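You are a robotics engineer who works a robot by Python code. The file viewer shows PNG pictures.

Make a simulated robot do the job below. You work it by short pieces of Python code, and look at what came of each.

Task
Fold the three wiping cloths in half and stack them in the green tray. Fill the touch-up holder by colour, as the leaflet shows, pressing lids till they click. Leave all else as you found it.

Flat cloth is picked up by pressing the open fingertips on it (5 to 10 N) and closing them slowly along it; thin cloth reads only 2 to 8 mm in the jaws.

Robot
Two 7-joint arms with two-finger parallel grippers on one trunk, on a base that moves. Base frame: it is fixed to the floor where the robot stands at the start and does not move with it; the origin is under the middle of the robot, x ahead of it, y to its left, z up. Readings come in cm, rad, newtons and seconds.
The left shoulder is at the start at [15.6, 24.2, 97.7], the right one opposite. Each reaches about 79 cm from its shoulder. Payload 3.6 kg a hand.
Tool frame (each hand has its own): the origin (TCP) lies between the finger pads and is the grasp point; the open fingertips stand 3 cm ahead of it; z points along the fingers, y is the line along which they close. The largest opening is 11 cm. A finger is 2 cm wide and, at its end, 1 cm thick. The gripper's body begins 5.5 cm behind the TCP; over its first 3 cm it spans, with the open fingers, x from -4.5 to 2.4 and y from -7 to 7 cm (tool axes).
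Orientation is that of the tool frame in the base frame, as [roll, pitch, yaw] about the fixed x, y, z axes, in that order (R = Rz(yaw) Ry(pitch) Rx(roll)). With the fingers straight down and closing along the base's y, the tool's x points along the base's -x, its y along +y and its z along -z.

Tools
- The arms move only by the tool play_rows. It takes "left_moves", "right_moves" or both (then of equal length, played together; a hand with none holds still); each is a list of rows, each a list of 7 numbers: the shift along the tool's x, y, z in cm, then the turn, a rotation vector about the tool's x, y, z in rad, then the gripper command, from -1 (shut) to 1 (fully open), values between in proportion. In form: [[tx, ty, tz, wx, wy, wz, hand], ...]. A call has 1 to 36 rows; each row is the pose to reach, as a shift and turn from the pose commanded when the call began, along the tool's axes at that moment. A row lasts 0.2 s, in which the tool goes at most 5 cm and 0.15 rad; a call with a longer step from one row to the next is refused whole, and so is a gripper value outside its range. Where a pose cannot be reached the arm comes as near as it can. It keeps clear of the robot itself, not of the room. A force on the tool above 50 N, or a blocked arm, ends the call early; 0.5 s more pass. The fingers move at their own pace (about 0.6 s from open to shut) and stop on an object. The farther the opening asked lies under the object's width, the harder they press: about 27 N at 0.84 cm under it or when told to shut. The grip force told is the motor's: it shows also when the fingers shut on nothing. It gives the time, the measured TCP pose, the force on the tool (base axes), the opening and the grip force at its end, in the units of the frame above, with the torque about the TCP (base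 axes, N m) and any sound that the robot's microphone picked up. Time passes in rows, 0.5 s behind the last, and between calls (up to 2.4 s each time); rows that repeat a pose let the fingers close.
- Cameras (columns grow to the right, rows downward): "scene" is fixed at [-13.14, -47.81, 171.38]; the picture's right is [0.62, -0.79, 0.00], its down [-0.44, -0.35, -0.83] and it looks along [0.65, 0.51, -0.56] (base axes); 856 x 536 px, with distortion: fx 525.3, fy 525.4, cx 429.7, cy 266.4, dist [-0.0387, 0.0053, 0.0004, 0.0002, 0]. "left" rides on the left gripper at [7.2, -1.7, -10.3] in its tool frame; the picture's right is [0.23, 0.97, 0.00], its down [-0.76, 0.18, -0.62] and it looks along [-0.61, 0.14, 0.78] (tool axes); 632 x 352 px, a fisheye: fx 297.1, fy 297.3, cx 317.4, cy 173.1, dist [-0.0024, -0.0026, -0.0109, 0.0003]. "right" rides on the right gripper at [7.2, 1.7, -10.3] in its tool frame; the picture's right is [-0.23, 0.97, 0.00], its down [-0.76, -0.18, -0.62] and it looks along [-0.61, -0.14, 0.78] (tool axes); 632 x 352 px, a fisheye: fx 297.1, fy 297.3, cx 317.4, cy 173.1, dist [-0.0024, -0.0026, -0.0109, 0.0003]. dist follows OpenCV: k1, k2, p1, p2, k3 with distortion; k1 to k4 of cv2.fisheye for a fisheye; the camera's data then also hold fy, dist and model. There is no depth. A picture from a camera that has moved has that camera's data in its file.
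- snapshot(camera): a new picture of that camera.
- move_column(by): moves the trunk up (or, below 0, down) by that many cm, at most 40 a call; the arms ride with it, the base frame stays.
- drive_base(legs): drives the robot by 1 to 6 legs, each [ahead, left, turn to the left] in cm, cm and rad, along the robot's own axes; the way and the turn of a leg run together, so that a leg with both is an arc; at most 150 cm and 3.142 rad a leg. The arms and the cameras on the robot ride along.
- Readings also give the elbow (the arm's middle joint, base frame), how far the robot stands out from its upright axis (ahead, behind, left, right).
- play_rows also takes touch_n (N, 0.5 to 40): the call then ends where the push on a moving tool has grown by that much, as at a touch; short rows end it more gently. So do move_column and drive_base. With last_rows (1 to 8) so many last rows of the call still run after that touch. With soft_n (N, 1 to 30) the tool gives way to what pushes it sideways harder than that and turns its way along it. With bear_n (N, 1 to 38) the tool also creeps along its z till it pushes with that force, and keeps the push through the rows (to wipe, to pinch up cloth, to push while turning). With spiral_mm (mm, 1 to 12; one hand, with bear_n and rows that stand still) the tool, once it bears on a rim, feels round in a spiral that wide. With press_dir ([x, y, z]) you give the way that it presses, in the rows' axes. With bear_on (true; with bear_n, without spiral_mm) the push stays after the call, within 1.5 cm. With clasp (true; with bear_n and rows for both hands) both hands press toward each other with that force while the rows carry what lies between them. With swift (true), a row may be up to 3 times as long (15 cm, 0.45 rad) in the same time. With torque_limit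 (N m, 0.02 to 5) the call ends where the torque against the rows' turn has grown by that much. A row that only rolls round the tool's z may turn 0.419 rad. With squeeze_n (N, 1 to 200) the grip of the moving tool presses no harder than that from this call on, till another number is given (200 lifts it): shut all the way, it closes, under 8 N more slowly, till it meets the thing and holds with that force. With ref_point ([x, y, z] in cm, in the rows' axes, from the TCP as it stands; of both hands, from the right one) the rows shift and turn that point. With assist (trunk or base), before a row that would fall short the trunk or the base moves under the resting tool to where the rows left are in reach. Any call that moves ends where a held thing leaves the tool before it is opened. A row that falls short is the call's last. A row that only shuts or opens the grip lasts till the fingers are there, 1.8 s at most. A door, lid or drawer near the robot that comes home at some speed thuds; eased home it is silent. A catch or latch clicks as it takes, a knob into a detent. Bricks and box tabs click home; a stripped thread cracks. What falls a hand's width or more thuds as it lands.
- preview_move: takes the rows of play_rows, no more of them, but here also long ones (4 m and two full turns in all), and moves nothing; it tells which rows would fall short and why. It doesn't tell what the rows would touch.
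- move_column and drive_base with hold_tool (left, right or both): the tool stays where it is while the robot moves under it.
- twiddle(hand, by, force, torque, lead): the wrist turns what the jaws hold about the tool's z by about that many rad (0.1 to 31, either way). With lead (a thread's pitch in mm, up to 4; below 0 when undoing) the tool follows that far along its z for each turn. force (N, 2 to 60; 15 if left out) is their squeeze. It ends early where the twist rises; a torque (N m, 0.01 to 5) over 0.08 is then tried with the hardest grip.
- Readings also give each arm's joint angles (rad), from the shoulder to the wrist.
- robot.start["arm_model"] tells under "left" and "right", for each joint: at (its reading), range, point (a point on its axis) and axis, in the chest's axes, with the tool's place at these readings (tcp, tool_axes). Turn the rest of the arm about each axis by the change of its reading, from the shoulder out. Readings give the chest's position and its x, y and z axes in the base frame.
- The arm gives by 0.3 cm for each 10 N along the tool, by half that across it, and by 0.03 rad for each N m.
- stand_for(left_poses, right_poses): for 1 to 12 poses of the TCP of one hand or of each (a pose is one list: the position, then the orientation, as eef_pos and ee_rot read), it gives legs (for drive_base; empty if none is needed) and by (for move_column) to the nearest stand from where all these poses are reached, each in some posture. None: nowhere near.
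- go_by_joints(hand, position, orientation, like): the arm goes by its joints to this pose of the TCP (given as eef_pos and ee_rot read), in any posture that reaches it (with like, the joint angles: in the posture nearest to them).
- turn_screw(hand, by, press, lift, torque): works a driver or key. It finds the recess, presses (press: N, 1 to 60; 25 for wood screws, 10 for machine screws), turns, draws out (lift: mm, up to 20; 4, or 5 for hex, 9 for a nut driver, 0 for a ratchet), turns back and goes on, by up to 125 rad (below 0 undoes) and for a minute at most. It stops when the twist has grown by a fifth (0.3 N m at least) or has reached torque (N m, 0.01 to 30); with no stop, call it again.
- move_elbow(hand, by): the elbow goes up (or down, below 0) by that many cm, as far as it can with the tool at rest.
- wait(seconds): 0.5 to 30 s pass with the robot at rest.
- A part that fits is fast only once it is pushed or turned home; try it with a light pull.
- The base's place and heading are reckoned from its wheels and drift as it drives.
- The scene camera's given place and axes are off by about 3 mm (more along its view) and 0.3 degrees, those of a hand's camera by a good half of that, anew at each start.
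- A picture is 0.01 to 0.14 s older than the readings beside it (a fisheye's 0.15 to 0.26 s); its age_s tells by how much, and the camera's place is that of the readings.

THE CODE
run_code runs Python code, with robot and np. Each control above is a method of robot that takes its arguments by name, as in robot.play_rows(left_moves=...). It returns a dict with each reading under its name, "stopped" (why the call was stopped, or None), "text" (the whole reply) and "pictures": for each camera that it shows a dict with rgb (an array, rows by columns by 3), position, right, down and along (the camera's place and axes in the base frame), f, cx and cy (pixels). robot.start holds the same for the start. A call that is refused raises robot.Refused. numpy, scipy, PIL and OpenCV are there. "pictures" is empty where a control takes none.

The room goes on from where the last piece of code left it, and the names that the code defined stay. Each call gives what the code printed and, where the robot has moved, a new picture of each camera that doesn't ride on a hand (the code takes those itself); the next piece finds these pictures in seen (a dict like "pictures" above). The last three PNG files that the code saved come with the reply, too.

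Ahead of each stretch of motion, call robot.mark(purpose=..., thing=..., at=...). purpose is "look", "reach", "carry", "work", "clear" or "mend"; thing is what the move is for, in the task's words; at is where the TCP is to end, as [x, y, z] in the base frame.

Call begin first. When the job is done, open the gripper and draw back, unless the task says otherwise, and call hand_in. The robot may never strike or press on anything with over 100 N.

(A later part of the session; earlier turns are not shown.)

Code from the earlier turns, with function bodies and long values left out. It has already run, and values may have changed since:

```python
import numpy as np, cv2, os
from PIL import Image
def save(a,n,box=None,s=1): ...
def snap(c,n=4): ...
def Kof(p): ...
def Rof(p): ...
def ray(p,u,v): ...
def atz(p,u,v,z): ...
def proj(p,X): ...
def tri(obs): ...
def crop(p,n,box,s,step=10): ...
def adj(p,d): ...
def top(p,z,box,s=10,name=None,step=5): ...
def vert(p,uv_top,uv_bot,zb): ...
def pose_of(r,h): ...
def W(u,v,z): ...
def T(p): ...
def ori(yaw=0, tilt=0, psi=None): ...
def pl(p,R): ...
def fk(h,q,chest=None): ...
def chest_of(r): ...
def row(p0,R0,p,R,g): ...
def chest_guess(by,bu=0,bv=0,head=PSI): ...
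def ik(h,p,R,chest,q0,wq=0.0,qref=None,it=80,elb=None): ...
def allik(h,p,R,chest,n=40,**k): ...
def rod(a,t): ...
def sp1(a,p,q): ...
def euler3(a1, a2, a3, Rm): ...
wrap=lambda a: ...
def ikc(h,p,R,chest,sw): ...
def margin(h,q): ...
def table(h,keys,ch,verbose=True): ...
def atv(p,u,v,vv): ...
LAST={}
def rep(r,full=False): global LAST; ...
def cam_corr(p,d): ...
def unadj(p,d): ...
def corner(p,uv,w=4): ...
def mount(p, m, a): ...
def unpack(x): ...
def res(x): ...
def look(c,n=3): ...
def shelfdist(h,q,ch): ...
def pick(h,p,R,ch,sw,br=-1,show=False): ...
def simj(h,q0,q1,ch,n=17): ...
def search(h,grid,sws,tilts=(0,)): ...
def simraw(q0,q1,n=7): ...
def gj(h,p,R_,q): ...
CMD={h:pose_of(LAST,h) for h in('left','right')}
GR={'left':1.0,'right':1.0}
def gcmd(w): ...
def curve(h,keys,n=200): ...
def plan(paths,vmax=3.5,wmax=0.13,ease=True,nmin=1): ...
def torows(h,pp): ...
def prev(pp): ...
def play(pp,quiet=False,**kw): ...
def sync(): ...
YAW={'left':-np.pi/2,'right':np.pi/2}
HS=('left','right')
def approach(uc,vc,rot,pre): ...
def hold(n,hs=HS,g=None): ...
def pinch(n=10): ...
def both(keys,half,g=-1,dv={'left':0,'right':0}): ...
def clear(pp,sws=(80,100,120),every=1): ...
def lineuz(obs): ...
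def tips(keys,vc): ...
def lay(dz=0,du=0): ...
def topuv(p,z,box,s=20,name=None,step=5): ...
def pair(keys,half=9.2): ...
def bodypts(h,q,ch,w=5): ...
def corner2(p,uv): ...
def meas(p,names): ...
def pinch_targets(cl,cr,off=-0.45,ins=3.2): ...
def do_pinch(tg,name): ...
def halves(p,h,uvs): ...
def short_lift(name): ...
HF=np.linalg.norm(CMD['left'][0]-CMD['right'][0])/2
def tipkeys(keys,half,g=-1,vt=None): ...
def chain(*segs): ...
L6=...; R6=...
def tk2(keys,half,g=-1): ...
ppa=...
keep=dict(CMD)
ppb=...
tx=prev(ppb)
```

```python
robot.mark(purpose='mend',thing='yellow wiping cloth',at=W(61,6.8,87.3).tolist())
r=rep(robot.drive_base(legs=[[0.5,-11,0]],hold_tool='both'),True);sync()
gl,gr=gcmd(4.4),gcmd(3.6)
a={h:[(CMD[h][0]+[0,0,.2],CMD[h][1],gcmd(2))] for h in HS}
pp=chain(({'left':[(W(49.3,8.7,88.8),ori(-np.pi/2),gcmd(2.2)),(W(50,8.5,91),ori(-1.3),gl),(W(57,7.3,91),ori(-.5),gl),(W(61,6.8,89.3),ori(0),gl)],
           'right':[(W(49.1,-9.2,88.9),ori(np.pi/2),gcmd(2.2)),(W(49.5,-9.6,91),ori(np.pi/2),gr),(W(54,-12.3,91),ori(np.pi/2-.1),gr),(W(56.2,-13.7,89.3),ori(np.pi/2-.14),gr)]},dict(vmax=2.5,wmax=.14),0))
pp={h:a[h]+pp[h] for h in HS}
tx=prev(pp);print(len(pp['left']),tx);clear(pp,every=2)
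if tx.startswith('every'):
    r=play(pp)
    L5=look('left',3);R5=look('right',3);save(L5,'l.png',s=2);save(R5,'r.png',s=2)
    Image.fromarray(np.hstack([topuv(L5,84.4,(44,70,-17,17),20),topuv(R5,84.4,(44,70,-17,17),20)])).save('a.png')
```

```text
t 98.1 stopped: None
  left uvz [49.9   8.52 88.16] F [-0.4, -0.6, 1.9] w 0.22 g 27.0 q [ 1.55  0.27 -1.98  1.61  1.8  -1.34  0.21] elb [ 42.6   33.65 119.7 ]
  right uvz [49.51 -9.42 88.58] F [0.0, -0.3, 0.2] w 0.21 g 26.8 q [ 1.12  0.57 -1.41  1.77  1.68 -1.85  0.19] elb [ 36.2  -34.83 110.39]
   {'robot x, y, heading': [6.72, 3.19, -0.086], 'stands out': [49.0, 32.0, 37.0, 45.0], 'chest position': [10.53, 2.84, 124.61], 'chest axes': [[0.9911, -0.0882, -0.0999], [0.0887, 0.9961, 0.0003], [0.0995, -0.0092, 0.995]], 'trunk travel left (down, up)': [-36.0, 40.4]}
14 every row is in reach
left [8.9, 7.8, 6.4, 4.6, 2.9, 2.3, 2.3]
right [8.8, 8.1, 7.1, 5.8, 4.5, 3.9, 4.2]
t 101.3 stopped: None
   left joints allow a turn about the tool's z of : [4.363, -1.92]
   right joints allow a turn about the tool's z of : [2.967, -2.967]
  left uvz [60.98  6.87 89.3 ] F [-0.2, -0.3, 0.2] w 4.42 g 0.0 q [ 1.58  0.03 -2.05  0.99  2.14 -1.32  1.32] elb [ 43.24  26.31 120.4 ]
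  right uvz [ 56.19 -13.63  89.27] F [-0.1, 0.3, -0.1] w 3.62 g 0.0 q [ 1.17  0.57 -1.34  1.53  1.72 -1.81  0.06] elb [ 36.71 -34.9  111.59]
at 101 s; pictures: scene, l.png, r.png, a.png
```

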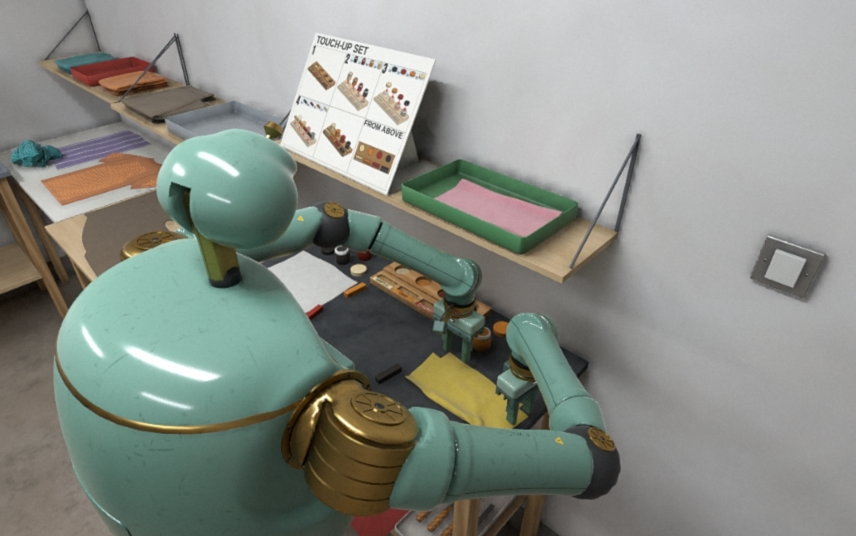

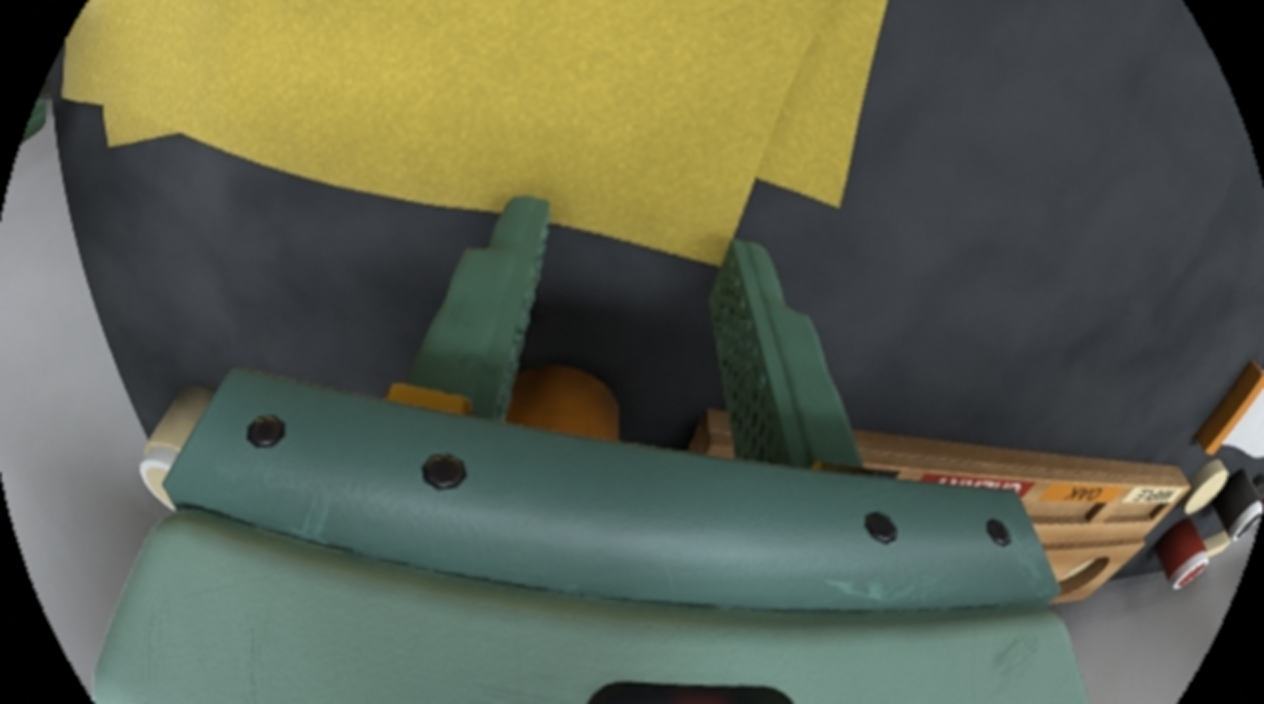

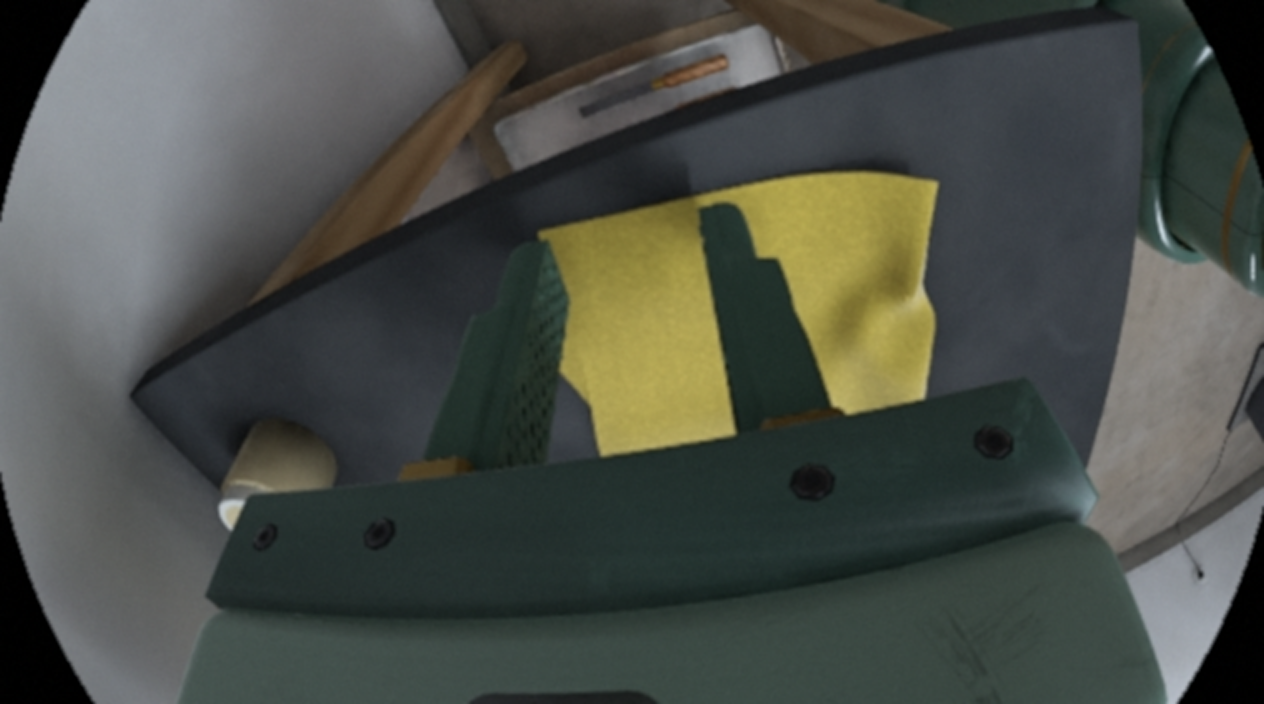

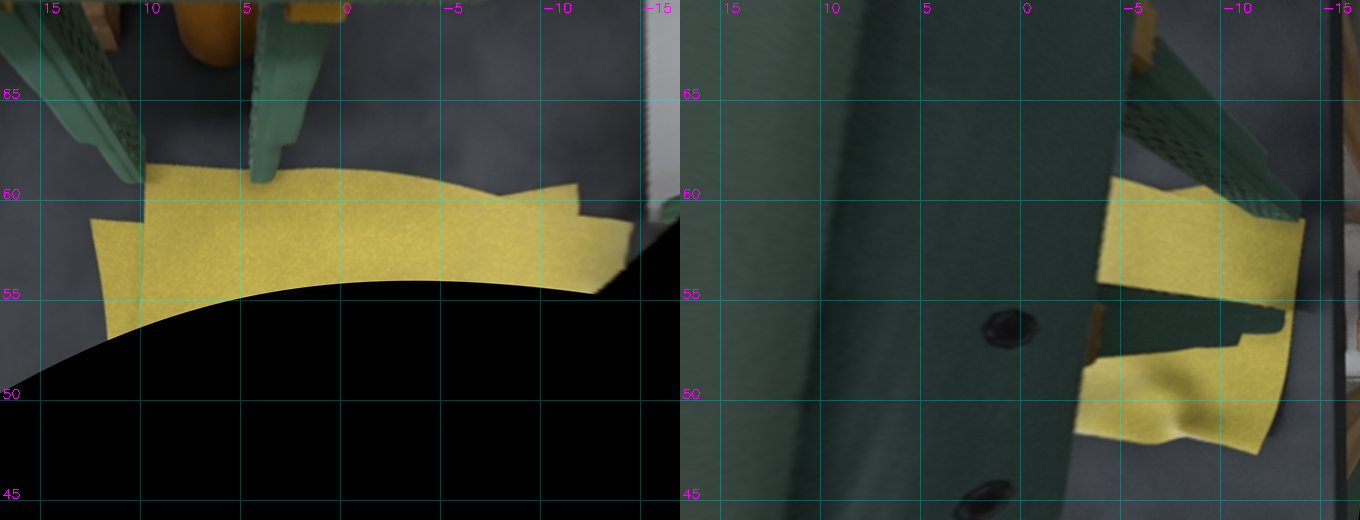

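```python
TQ0={h:np.array(LAST[h+'_wrist_torque']) for h in HS}
tg={'left':W(60.75,6.35,87.7),'right':W(56.1,-13.7,87.7)}
r=play({h:[((CMD[h][0]*.35+tg[h]*.65),CMD[h][1],GR[h]),(tg[h],CMD[h][1],GR[h])] for h in HS})
r=play(hold(5),bear_n=7)
for h in HS: print(h,'torque in tool axes',CMD[h][1].inv().apply(np.array(r[h+'_wrist_torque'])-TQ0[h]).round(3))
L5=look('left',2);R5=look('right',2);save(L5,'l.png',(200,30,460,200),s=4);save(R5,'r.png',(200,30,460,200),s=4)
```

```text
t 102.2 stopped: None
   left joints allow a turn about the tool's z of : [4.363, -1.92]
   right joints allow a turn about the tool's z of : [2.967, -2.967]
  left uvz [60.79  6.44 87.73] F [-0.2, -0.3, 0.2] w 4.42 g 0.2 q [ 1.54  0.01 -2.05  0.95  2.12 -1.31  1.3 ] elb [ 43.03  25.68 119.2 ]
  right uvz [ 56.12 -13.67  87.73] F [0.1, 0.0, 0.1] w 3.62 g 0.0 q [ 1.14  0.56 -1.34  1.51  1.68 -1.77  0.03] elb [ 36.48 -34.62 110.8 ]
t 103.3 stopped: None
   left_mean force : [-0.49, 0.61, 3.99]
   right_mean force : [0.93, -0.74, 4.29]
   left joints allow a turn about the tool's z of : [4.363, -1.92]
   right joints allow a turn about the tool's z of : [2.967, -2.967]
  left uvz [60.76  6.39 87.3 ] F [-1.2, 1.8, 8.2] w 4.4 g 0.1 q [ 1.53  0.   -2.04  0.93  2.11 -1.3   1.28] elb [ 42.94  25.47 118.68]
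  right uvz [ 56.13 -13.7   87.36] F [1.8, -1.3, 7.9] w 3.62 g 0.0 q [ 1.13  0.56 -1.34  1.49  1.67 -1.76  0.02] elb [ 36.48 -34.54 110.6 ]
left torque in tool axes [0.18 0.12 0.03]
right torque in tool axes [-0.03 -0.07 -0.01]
at 103 s; pictures: scene, l.png, r.png
```

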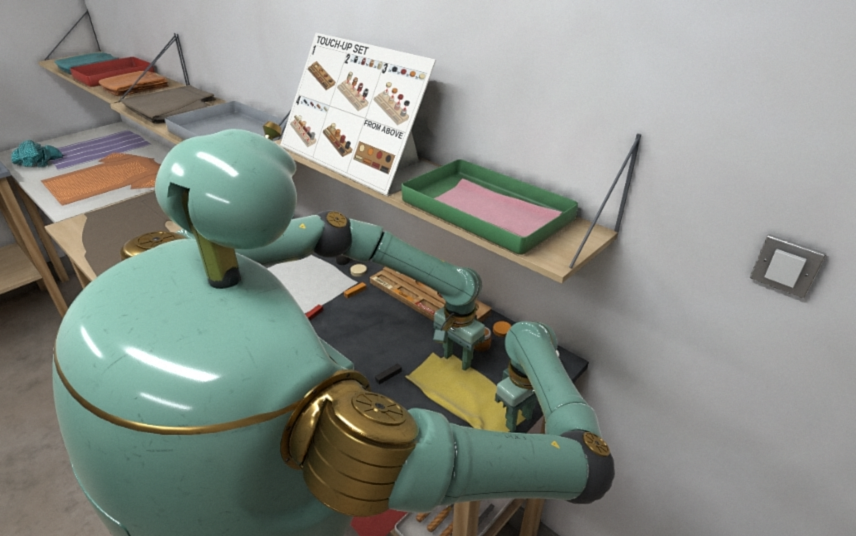

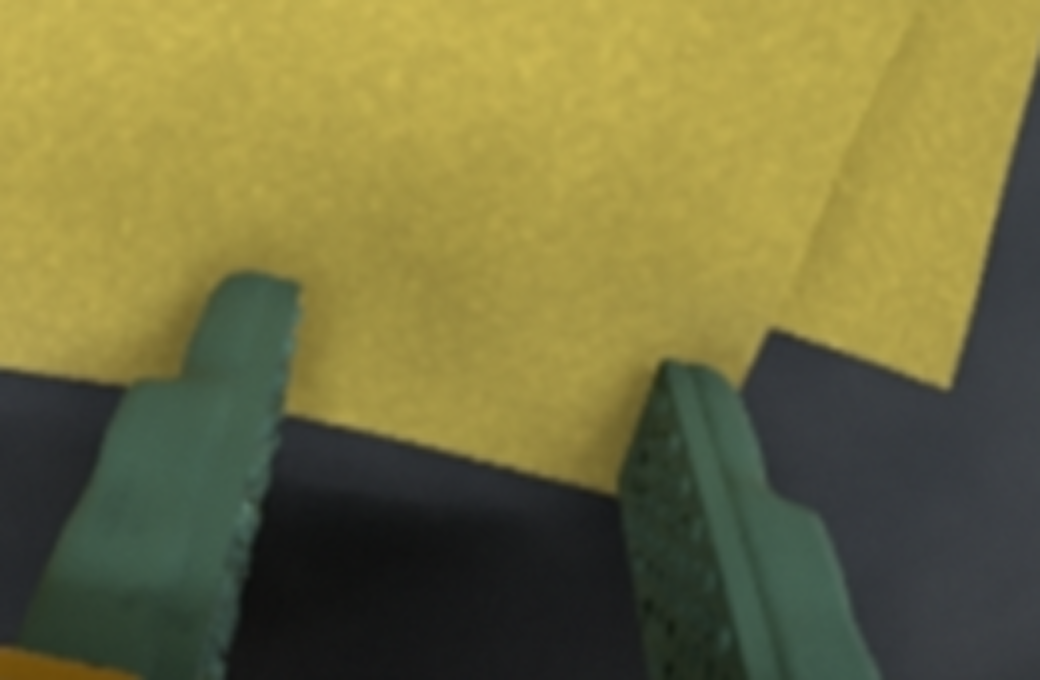

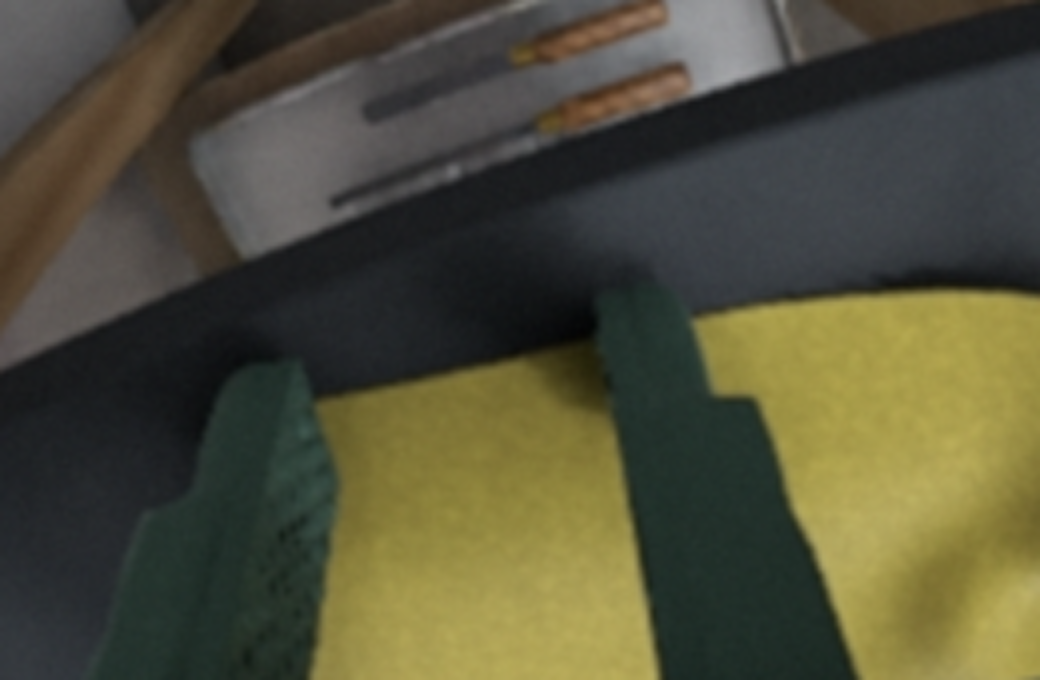

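```python
def load_y(h):
    R_=CMD[h][1];tq=R_.inv().apply(np.array(LAST[h+'_wrist_torque'])-TQ0[h]);F=R_.inv().apply(np.array(LAST[h+'_contact_force']))
    return 100*(tq[0]+0.03*F[1])/F[2]
def rawrows(d,**kw):
    r=robot.play_rows(**{h+'_moves':[[float(x) for x in q] for q in d[h]] for h in d},**kw);rep(r)
    for h in d: CMD[h]=pose_of(r,h);GR[h]=d[h][-1][6]
    return r
print([load_y(h) for h in HS])
r=rawrows({'left':[[0,0,0,.008,0,0,GR['left']]]*3},bear_n=7)
print([load_y(h) for h in HS])
```

```text
[np.float64(-2.8026519021438374), np.float64(1.1030212557687555)]
t 104.1 stopped: None
   left_mean force : [-1.03, 1.56, 6.01]
   right_mean force : [1.58, -0.97, 7.69]
   left joints allow a turn about the tool's z of : [4.363, -1.92]
  left uvz [60.77  6.42 87.3 ] F [-0.8, 1.4, 5.9] w 4.4 g 0.1 q [ 1.53  0.01 -2.04  0.94  2.11 -1.3   1.28] elb [ 42.91  25.57 118.71]
  right uvz [ 56.13 -13.7   87.36] F [1.6, -1.0, 7.7] w 3.62 g 0.0 q [ 1.13  0.56 -1.34  1.5   1.67 -1.76  0.02] elb [ 36.48 -34.54 110.6 ]
[np.float64(-2.4838520818714303), np.float64(1.3117287081898132)]
at 104 s; pictures: scene
```

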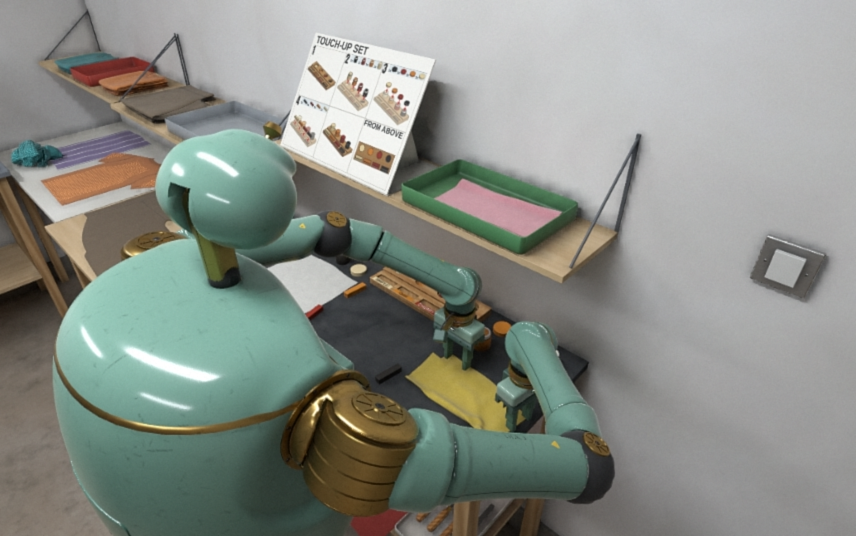

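```python
gl_=[GR['left']]*2+[gcmd(w) for w in (3.7,3.0,2.2,1.4,0,0)];gr_=[GR['right']]*2+[gcmd(w) for w in (3.1,2.5,1.9,1.3,0,0)]
r=rawrows({'left':[[0,0,0,.008,0,0,g] for g in gl_],'right':[[0,0,0,-.002,0,0,g] for g in gr_]},bear_n=7)
sync()
r=play({h:[(CMD[h][0]+W(-du,0,dz),CMD[h][1],-1) for du,dz in ((0,.3),(0,.55),(.1,1),(.4,1.8),(.9,2.6))] for h in HS})
L5=look('left',2);R5=look('right',2);save(L5,'l.png',s=2);save(R5,'r.png',s=2)
```

```text
t 111.5 stopped: None
   left_mean force : [0.29, -2.04, 6.82]
   right_mean force : [-0.29, 1.03, 7.07]
   left joints allow a turn about the tool's z of : [4.363, -1.92]
   right joints allow a turn about the tool's z of : [2.967, -2.967]
  left uvz [60.7   6.2  87.27] F [0.4, -2.8, 6.9] w 0.61 g 4.3 q [ 1.53  0.02 -2.04  0.95  2.1  -1.28  1.29] elb [ 42.89  25.89 118.72]
  right uvz [ 56.1  -13.53  87.34] F [0.0, 1.3, 7.2] w 0.21 g 27.2 q [ 1.13  0.56 -1.34  1.5   1.67 -1.76  0.02] elb [ 36.46 -34.43 110.59]
t 113.0 stopped: None
   left joints allow a turn about the tool's z of : [4.363, -1.92]
   right joints allow a turn about the tool's z of : [2.967, -3.142]
  left uvz [59.77  6.16 89.48] F [-1.3, -4.4, 0.0] w 0.24 g 26.8 q [ 1.59  0.06 -2.04  1.08  2.11 -1.3   1.36] elb [ 43.3   27.11 120.6 ]
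  right uvz [ 55.21 -13.5   89.63] F [0.9, 4.5, -0.2] w 0.21 g 27.2 q [ 1.17  0.59 -1.35  1.59  1.73 -1.82  0.1 ] elb [ 36.45 -35.42 111.7 ]
at 113 s; pictures: scene, l.png, r.png
```

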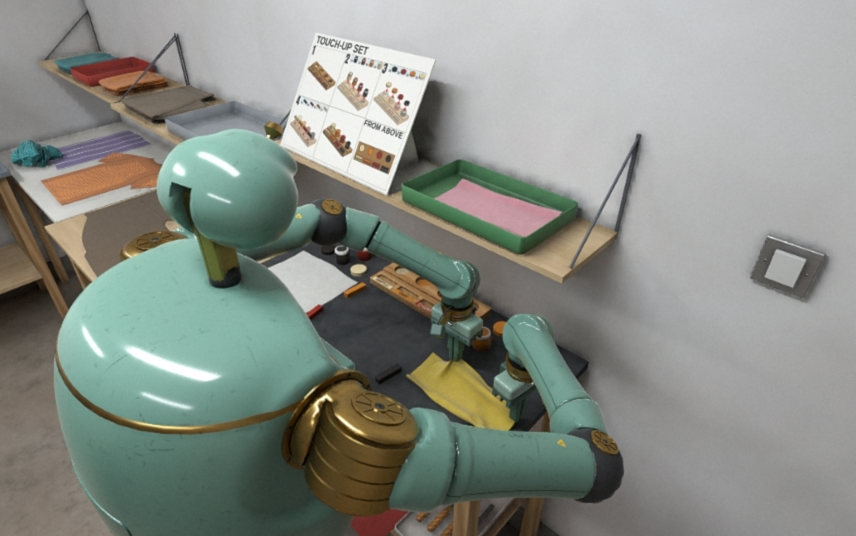

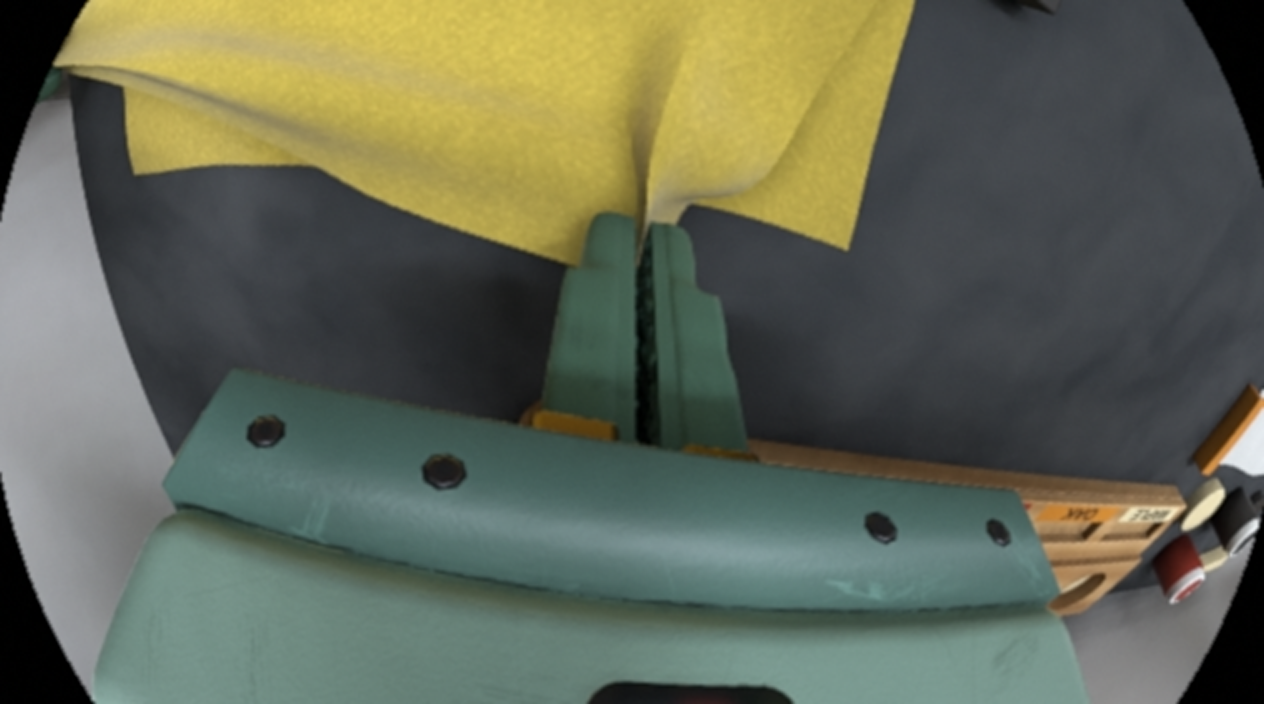

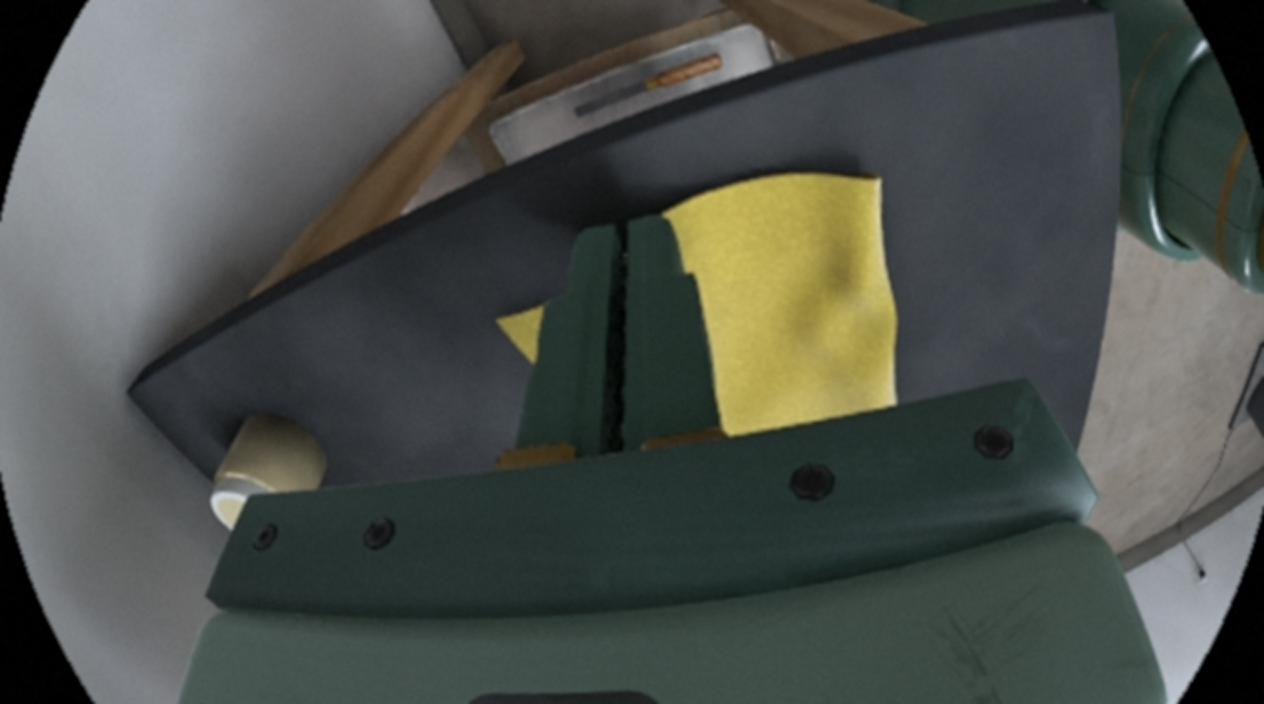

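```python
def tipk(u,v,z,tl,yaw,g,psi=None):
    R_=ori(yaw,tl,psi);return (W(u,v,z)-R_.apply([0,0,3]),R_,g)
pp=plan({'left':[tipk(u,6.1,z,tl,0,-1) for u,z,tl in [(58.3,88.6,.12),(54,92,.2),(48.3,93.3,.05),(42,91.5,-.22),(37.5,88,-.42),(35.6,86.3,-.5)]],
 'right':[tipk(u,-12.9,z,tl,np.pi/2-.14+dy,-1) for u,z,tl,dy in [(54.3,87.6,.05,0),(51.8,89.2,.1,.04),(48,89.8,0,.12),(44.3,88.8,-.22,.2),(41.7,87,-.42,.26),(40.4,86,-.5,.28)]]},vmax=2.0,wmax=.1)
tx=prev(pp);print(len(pp['left']),tx);clear(pp,every=2)
if tx.startswith('every'):
    robot.mark(purpose='mend',thing='yellow wiping cloth',at=pp['left'][-1][0].tolist())
    r=play(pp)
    L5=look('left',2);R5=look('right',2);S5=look('scene');save(L5,'l.png',s=2);save(R5,'r.png',s=2);crop(S5,'s.png',(350,300,600,500),4,20)
```

```text
15 every row is in reach
left [2.6, 3.4, 6.0, 7.4, 8.2, 9.1, 10.7, 11.3]
right [4.5, 5.5, 6.9, 7.8, 7.8, 7.8, 8.4, 9.6]
t 116.5 stopped: None
   left joints allow a turn about the tool's z of : [5.411, -1.745]
   right joints allow a turn about the tool's z of : [3.665, -3.491]
  left uvz [37.08  6.18 88.63] F [1.4, -4.5, 0.3] w 0.24 g 26.8 q [ 1.6   0.16 -2.12  1.67  2.36 -1.29  1.65] elb [ 43.21  30.52 120.72]
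  right uvz [ 41.79 -12.89  88.35] F [-0.5, 5.7, -1.0] w 0.21 g 26.9 q [ 1.15  0.64 -1.49  1.7   2.23 -2.    0.02] elb [ 35.45 -36.64 111.3 ]
at 116 s; pictures: scene, l.png, r.png, s.png
```

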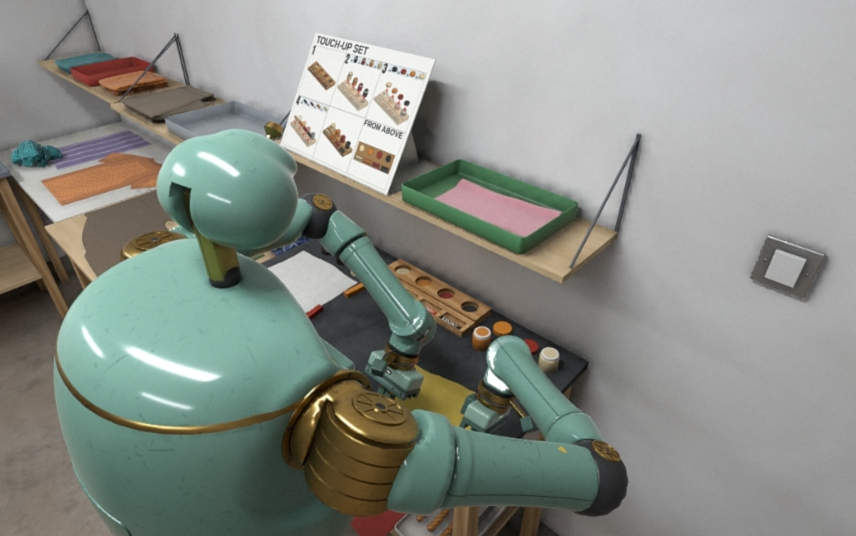

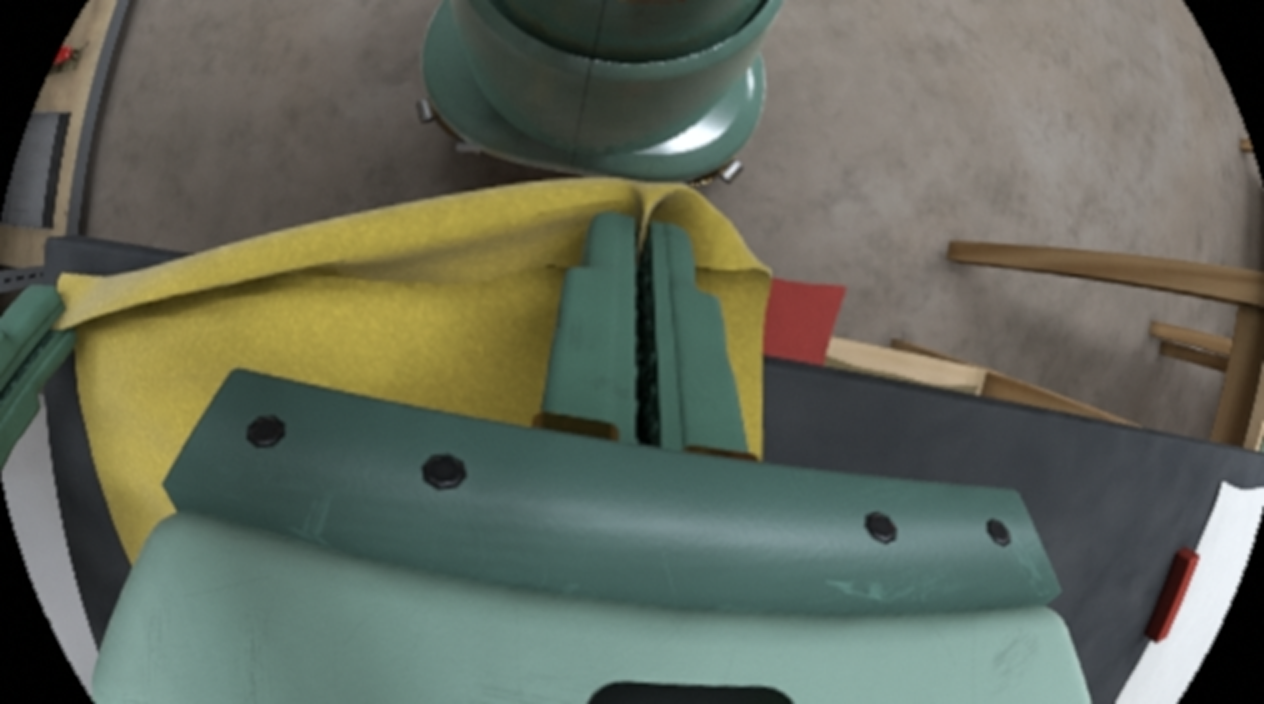

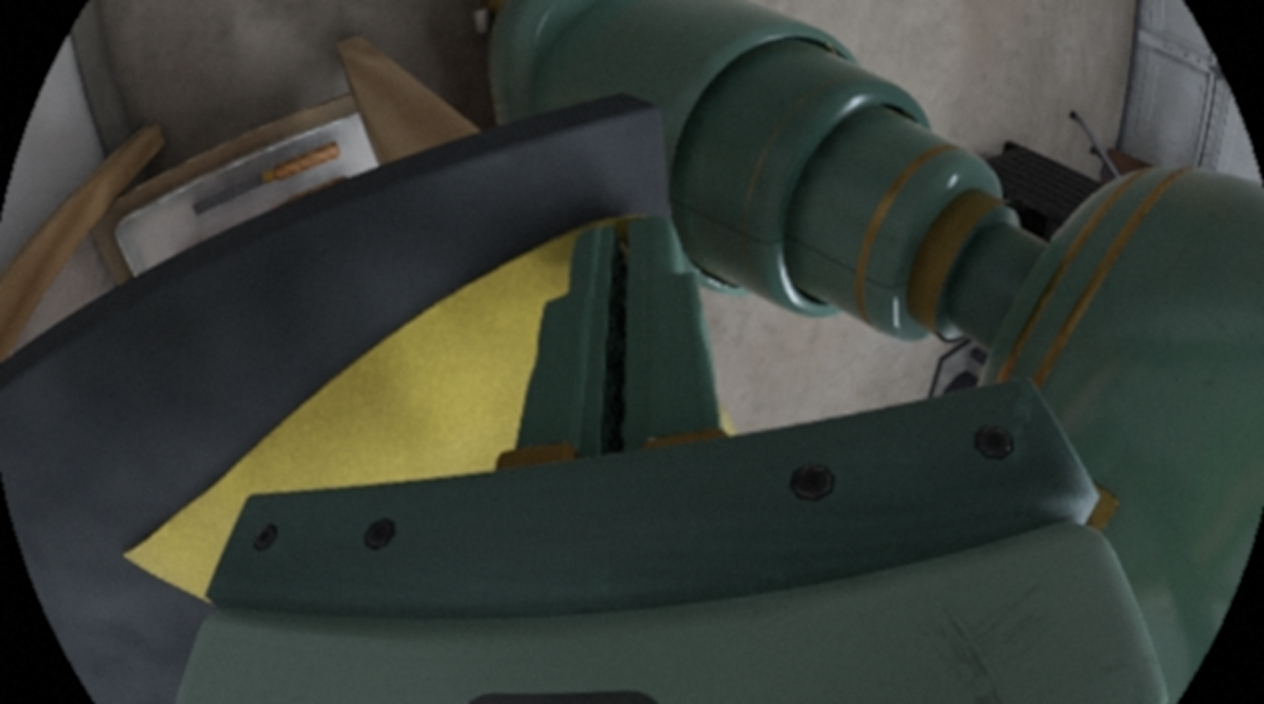

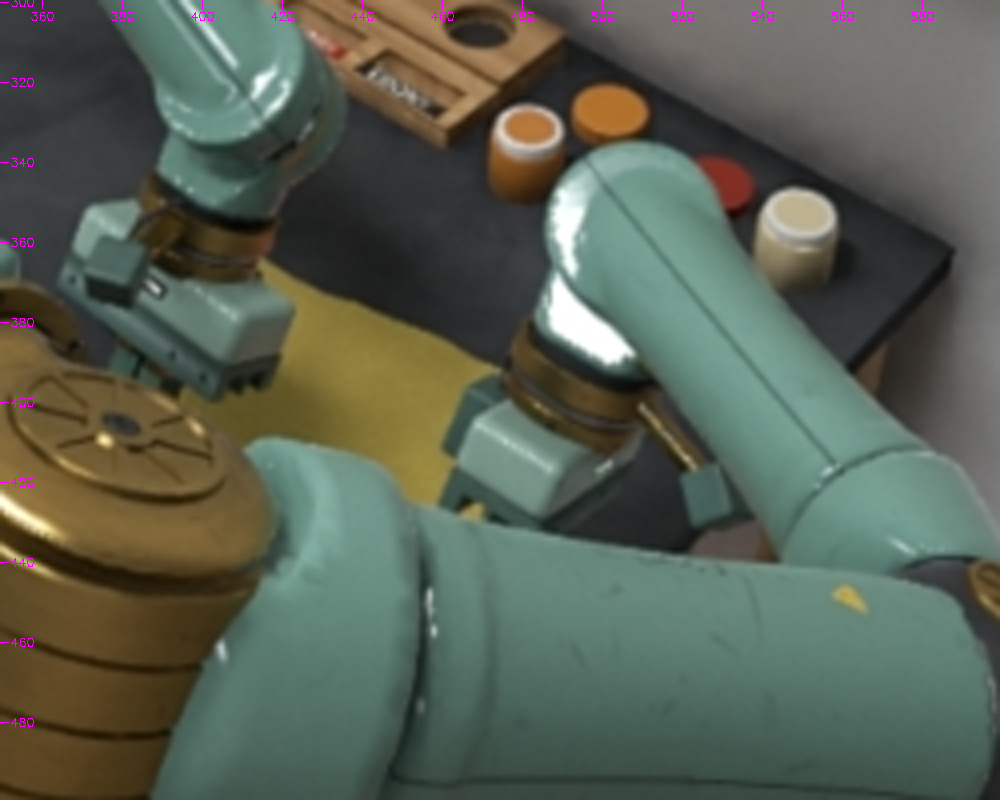

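```python
FR=T(atz(R5,62,277,84.28));print(FR,[T(atz(S5,*uv,84.28)) for uv in [(414,363),(440,374.5),(474,393)]],[T(atz(L5,*uv,84.28)) for uv in [(381,200),(381,228)]])
go=gcmd(3.4)
a={'left':[tipk(35.6,6.0,86.3,-.5,0,go)],'right':[tipk(40.3,-12.8,86.3,-.5,np.pi/2+.14,go)]}
pp=chain(({'left':a['left'],'right':a['right']},dict(),0),
 ({'left':[tipk(33.8,6.0,86.6,-.5,0,go),tipk(33.8,6.3,90,-.4,-.1,go),tipk(39,8,91,-.15,-.8,gcmd(4.5)),tipk(44,9.3,89.5,0,-np.pi/2+.08,gcmd(4.5))],
   'right':[tipk(37.5,-12.8,86.3,-.5,np.pi/2+.14,go),tipk(37,-12.5,90,-.4,np.pi/2+.14,go),tipk(41,-10.5,91,-.15,np.pi/2+.1,gcmd(4.5)),tipk(45.5,-8.7,89.5,0,np.pi/2+.08,gcmd(4.5))]},dict(vmax=2.0,wmax=.14),0))
tx=prev(pp);print(len(pp['left']),tx)
if tx.startswith('every'):
    robot.mark(purpose='mend',thing='yellow wiping cloth',at=W(44,9.3,87.3).tolist())
    r=play(pp)
    L5=look('left',3);R5=look('right',3);save(L5,'l.png',s=2);save(R5,'r.png',s=2)
    Image.fromarray(np.hstack([topuv(L5,84.3,(30,64,-17,17),20),topuv(R5,84.3,(30,64,-17,17),20)])).save('a.png')
```

```text
[58.51 -8.92 84.28] [array([53.52, 13.07, 84.28]), array([54.92,  6.25, 84.28]), array([55.88, -2.82, 84.28])] [array([39.21, 11.23, 84.28]), array([41.  , 11.72, 84.28])]
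16 every row is in reach
t 120.3 stopped: None
   left joints allow a turn about the tool's z of : [3.665, -2.793]
   right joints allow a turn about the tool's z of : [2.793, -3.316]
  left uvz [44.09  9.49 92.18] F [0.1, 0.1, -0.4] w 4.45 g 0.1 q [ 1.64  0.35 -1.98  1.92  1.8  -1.42  0.53] elb [ 42.4   36.07 122.3 ]
  right uvz [45.53 -8.8  92.24] F [-0.3, 0.0, 0.3] w 4.51 g 0.1 q [ 1.19  0.62 -1.46  1.98  1.77 -1.92  0.31] elb [ 36.33 -36.15 112.48]
at 120 s; pictures: scene, l.png, r.png, a.png
```

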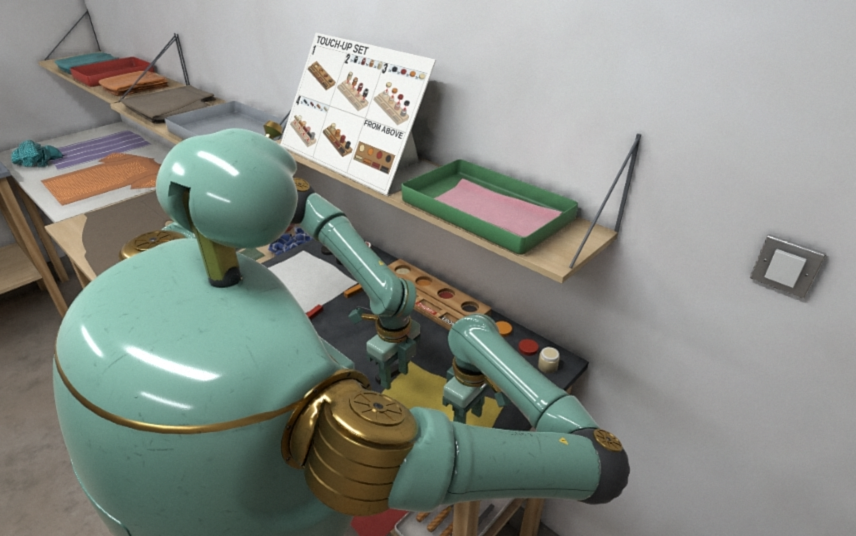

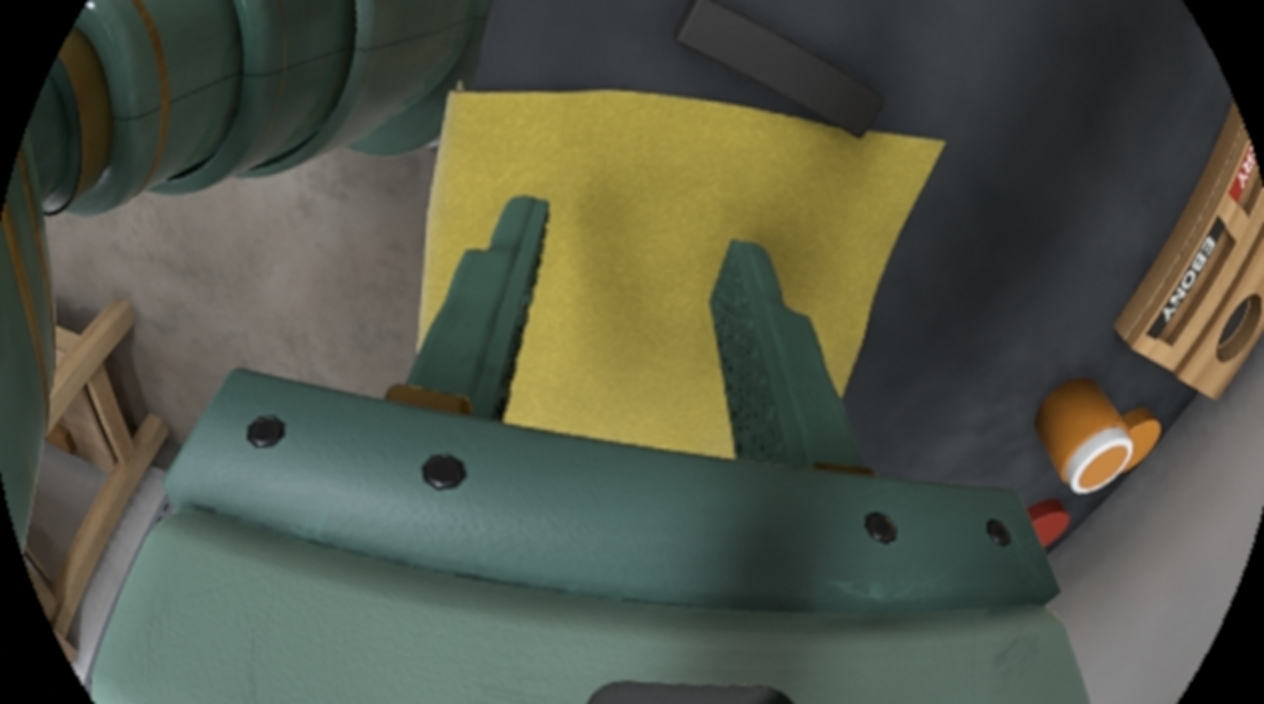

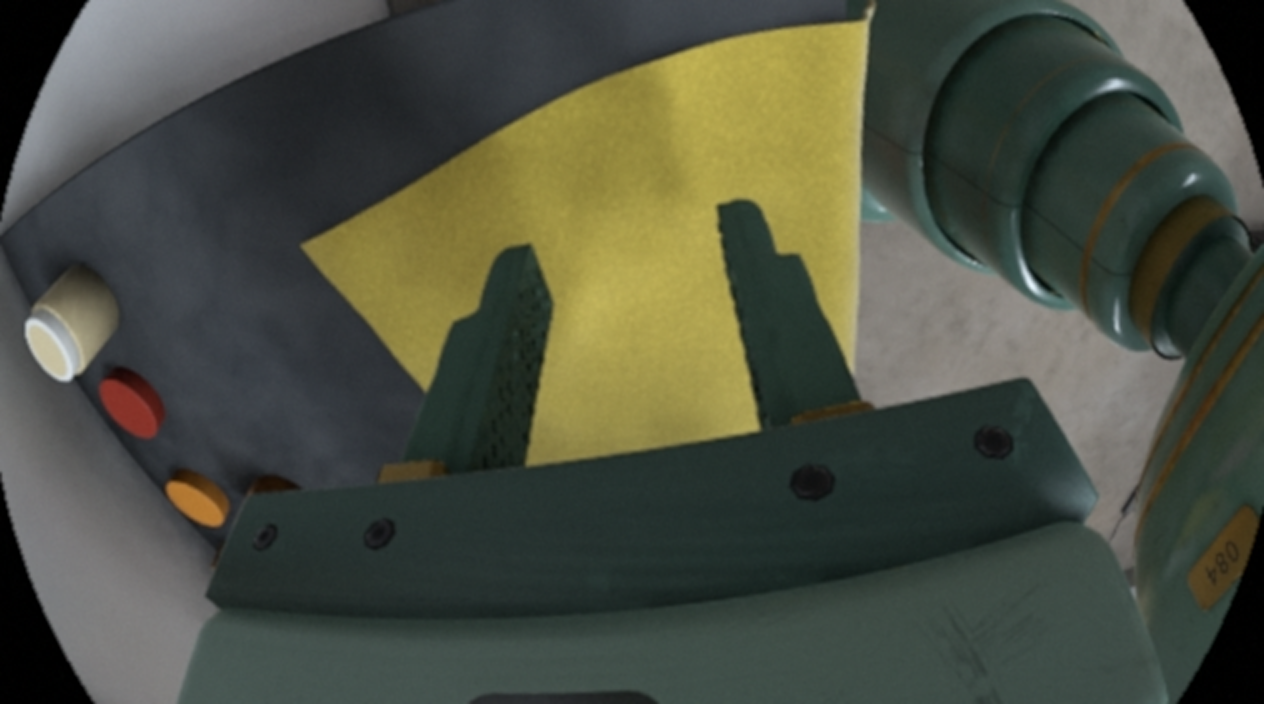

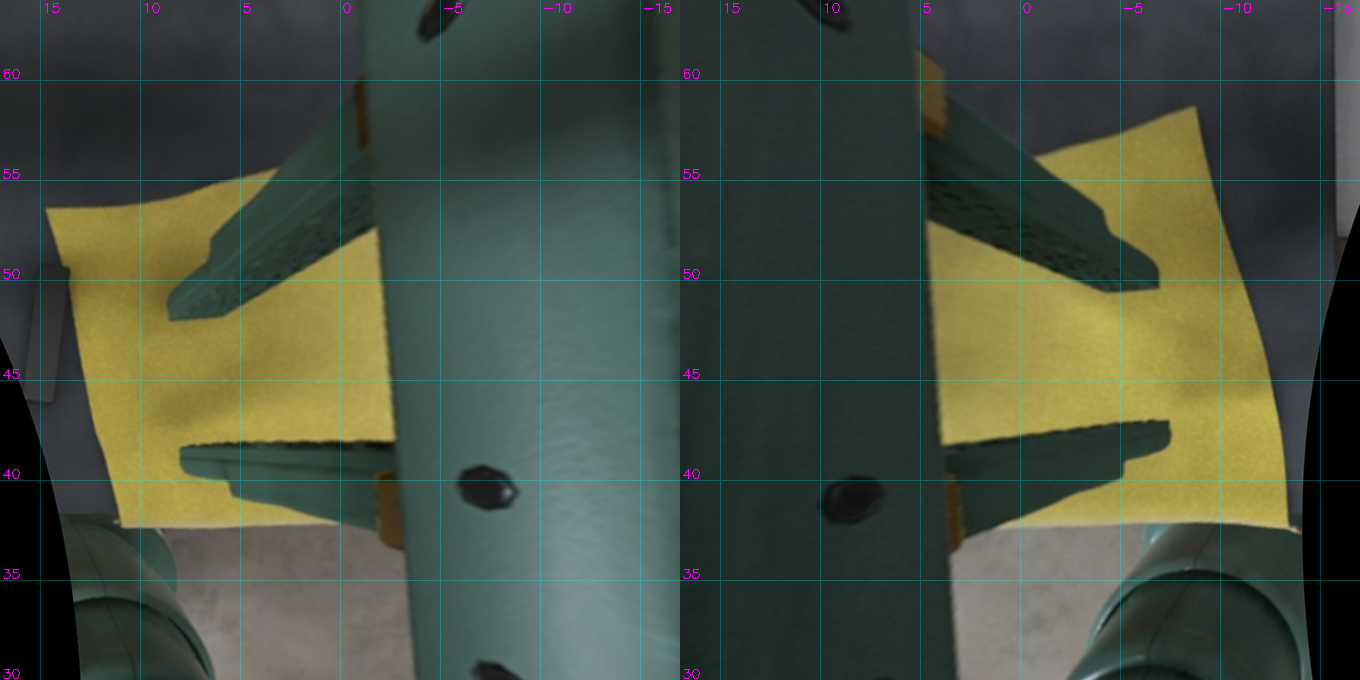

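```python
FLc=T(atz(L5,*corner2(L5,(472,71)),84.28));FRc=T(atz(R5,*corner2(R5,(150,123)),84.28));print(FLc,FRc)
ro=0.218;PW=4.2
tg={'left':W(41.45,8.6,87.7),'right':W(45.2,-9.2,87.7)}
robot.mark(purpose='mend',thing='yellow wiping cloth',at=tg['left'].tolist())
pp=plan({h:[(tg[h]+[0,0,1.2],ori(YAW[h]+ro),gcmd(PW)),(tg[h],ori(YAW[h]+ro),gcmd(PW))] for h in HS},vmax=1.6)
r=play(pp)
TQ0={h:np.array(LAST[h+'_wrist_torque']) for h in HS}
r=play(hold(5),bear_n=7);print([load_y(h) for h in HS])
L5=look('left',3);R5=look('right',3);save(L5,'l.png',s=2);save(R5,'r.png',s=2)
```

```text
[53.61 14.73 84.28] [58.72 -8.73 84.28]
t 121.7 stopped: None
   left joints allow a turn about the tool's z of : [3.665, -2.269]
   right joints allow a turn about the tool's z of : [2.793, -2.967]
  left uvz [41.53  8.78 87.4 ] F [0.1, -0.3, 0.0] w 4.14 g 0.0 q [ 1.53  0.3  -2.04  1.9   1.66 -1.36  0.73] elb [ 42.33  34.66 119.09]
  right uvz [45.24 -9.3  87.46] F [0.0, 0.0, 0.3] w 4.21 g 0.0 q [ 1.08  0.62 -1.46  1.92  1.62 -1.83  0.08] elb [ 34.77 -36.07 109.7 ]
t 122.8 stopped: None
   left_mean force : [-0.18, 1.12, 5.85]
   right_mean force : [-1.0, -0.8, 5.67]
   left joints allow a turn about the tool's z of : [3.665, -2.269]
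   right joints allow a turn about the tool's z of : [2.793, -2.967]
  left uvz [41.5   8.75 87.28] F [-0.8, 1.3, 6.5] w 4.14 g 0.2 q [ 1.53  0.3  -2.04  1.9   1.65 -1.36  0.73] elb [ 42.33  34.56 118.99]
  right uvz [45.21 -9.3  87.27] F [-1.6, -1.1, 7.0] w 4.19 g 0.1 q [ 1.07  0.61 -1.46  1.91  1.61 -1.83  0.07] elb [ 34.8  -36.01 109.59]
[np.float64(1.764746284301611), np.float64(-1.342523917904645)]
at 123 s; pictures: scene, l.png, r.png
```

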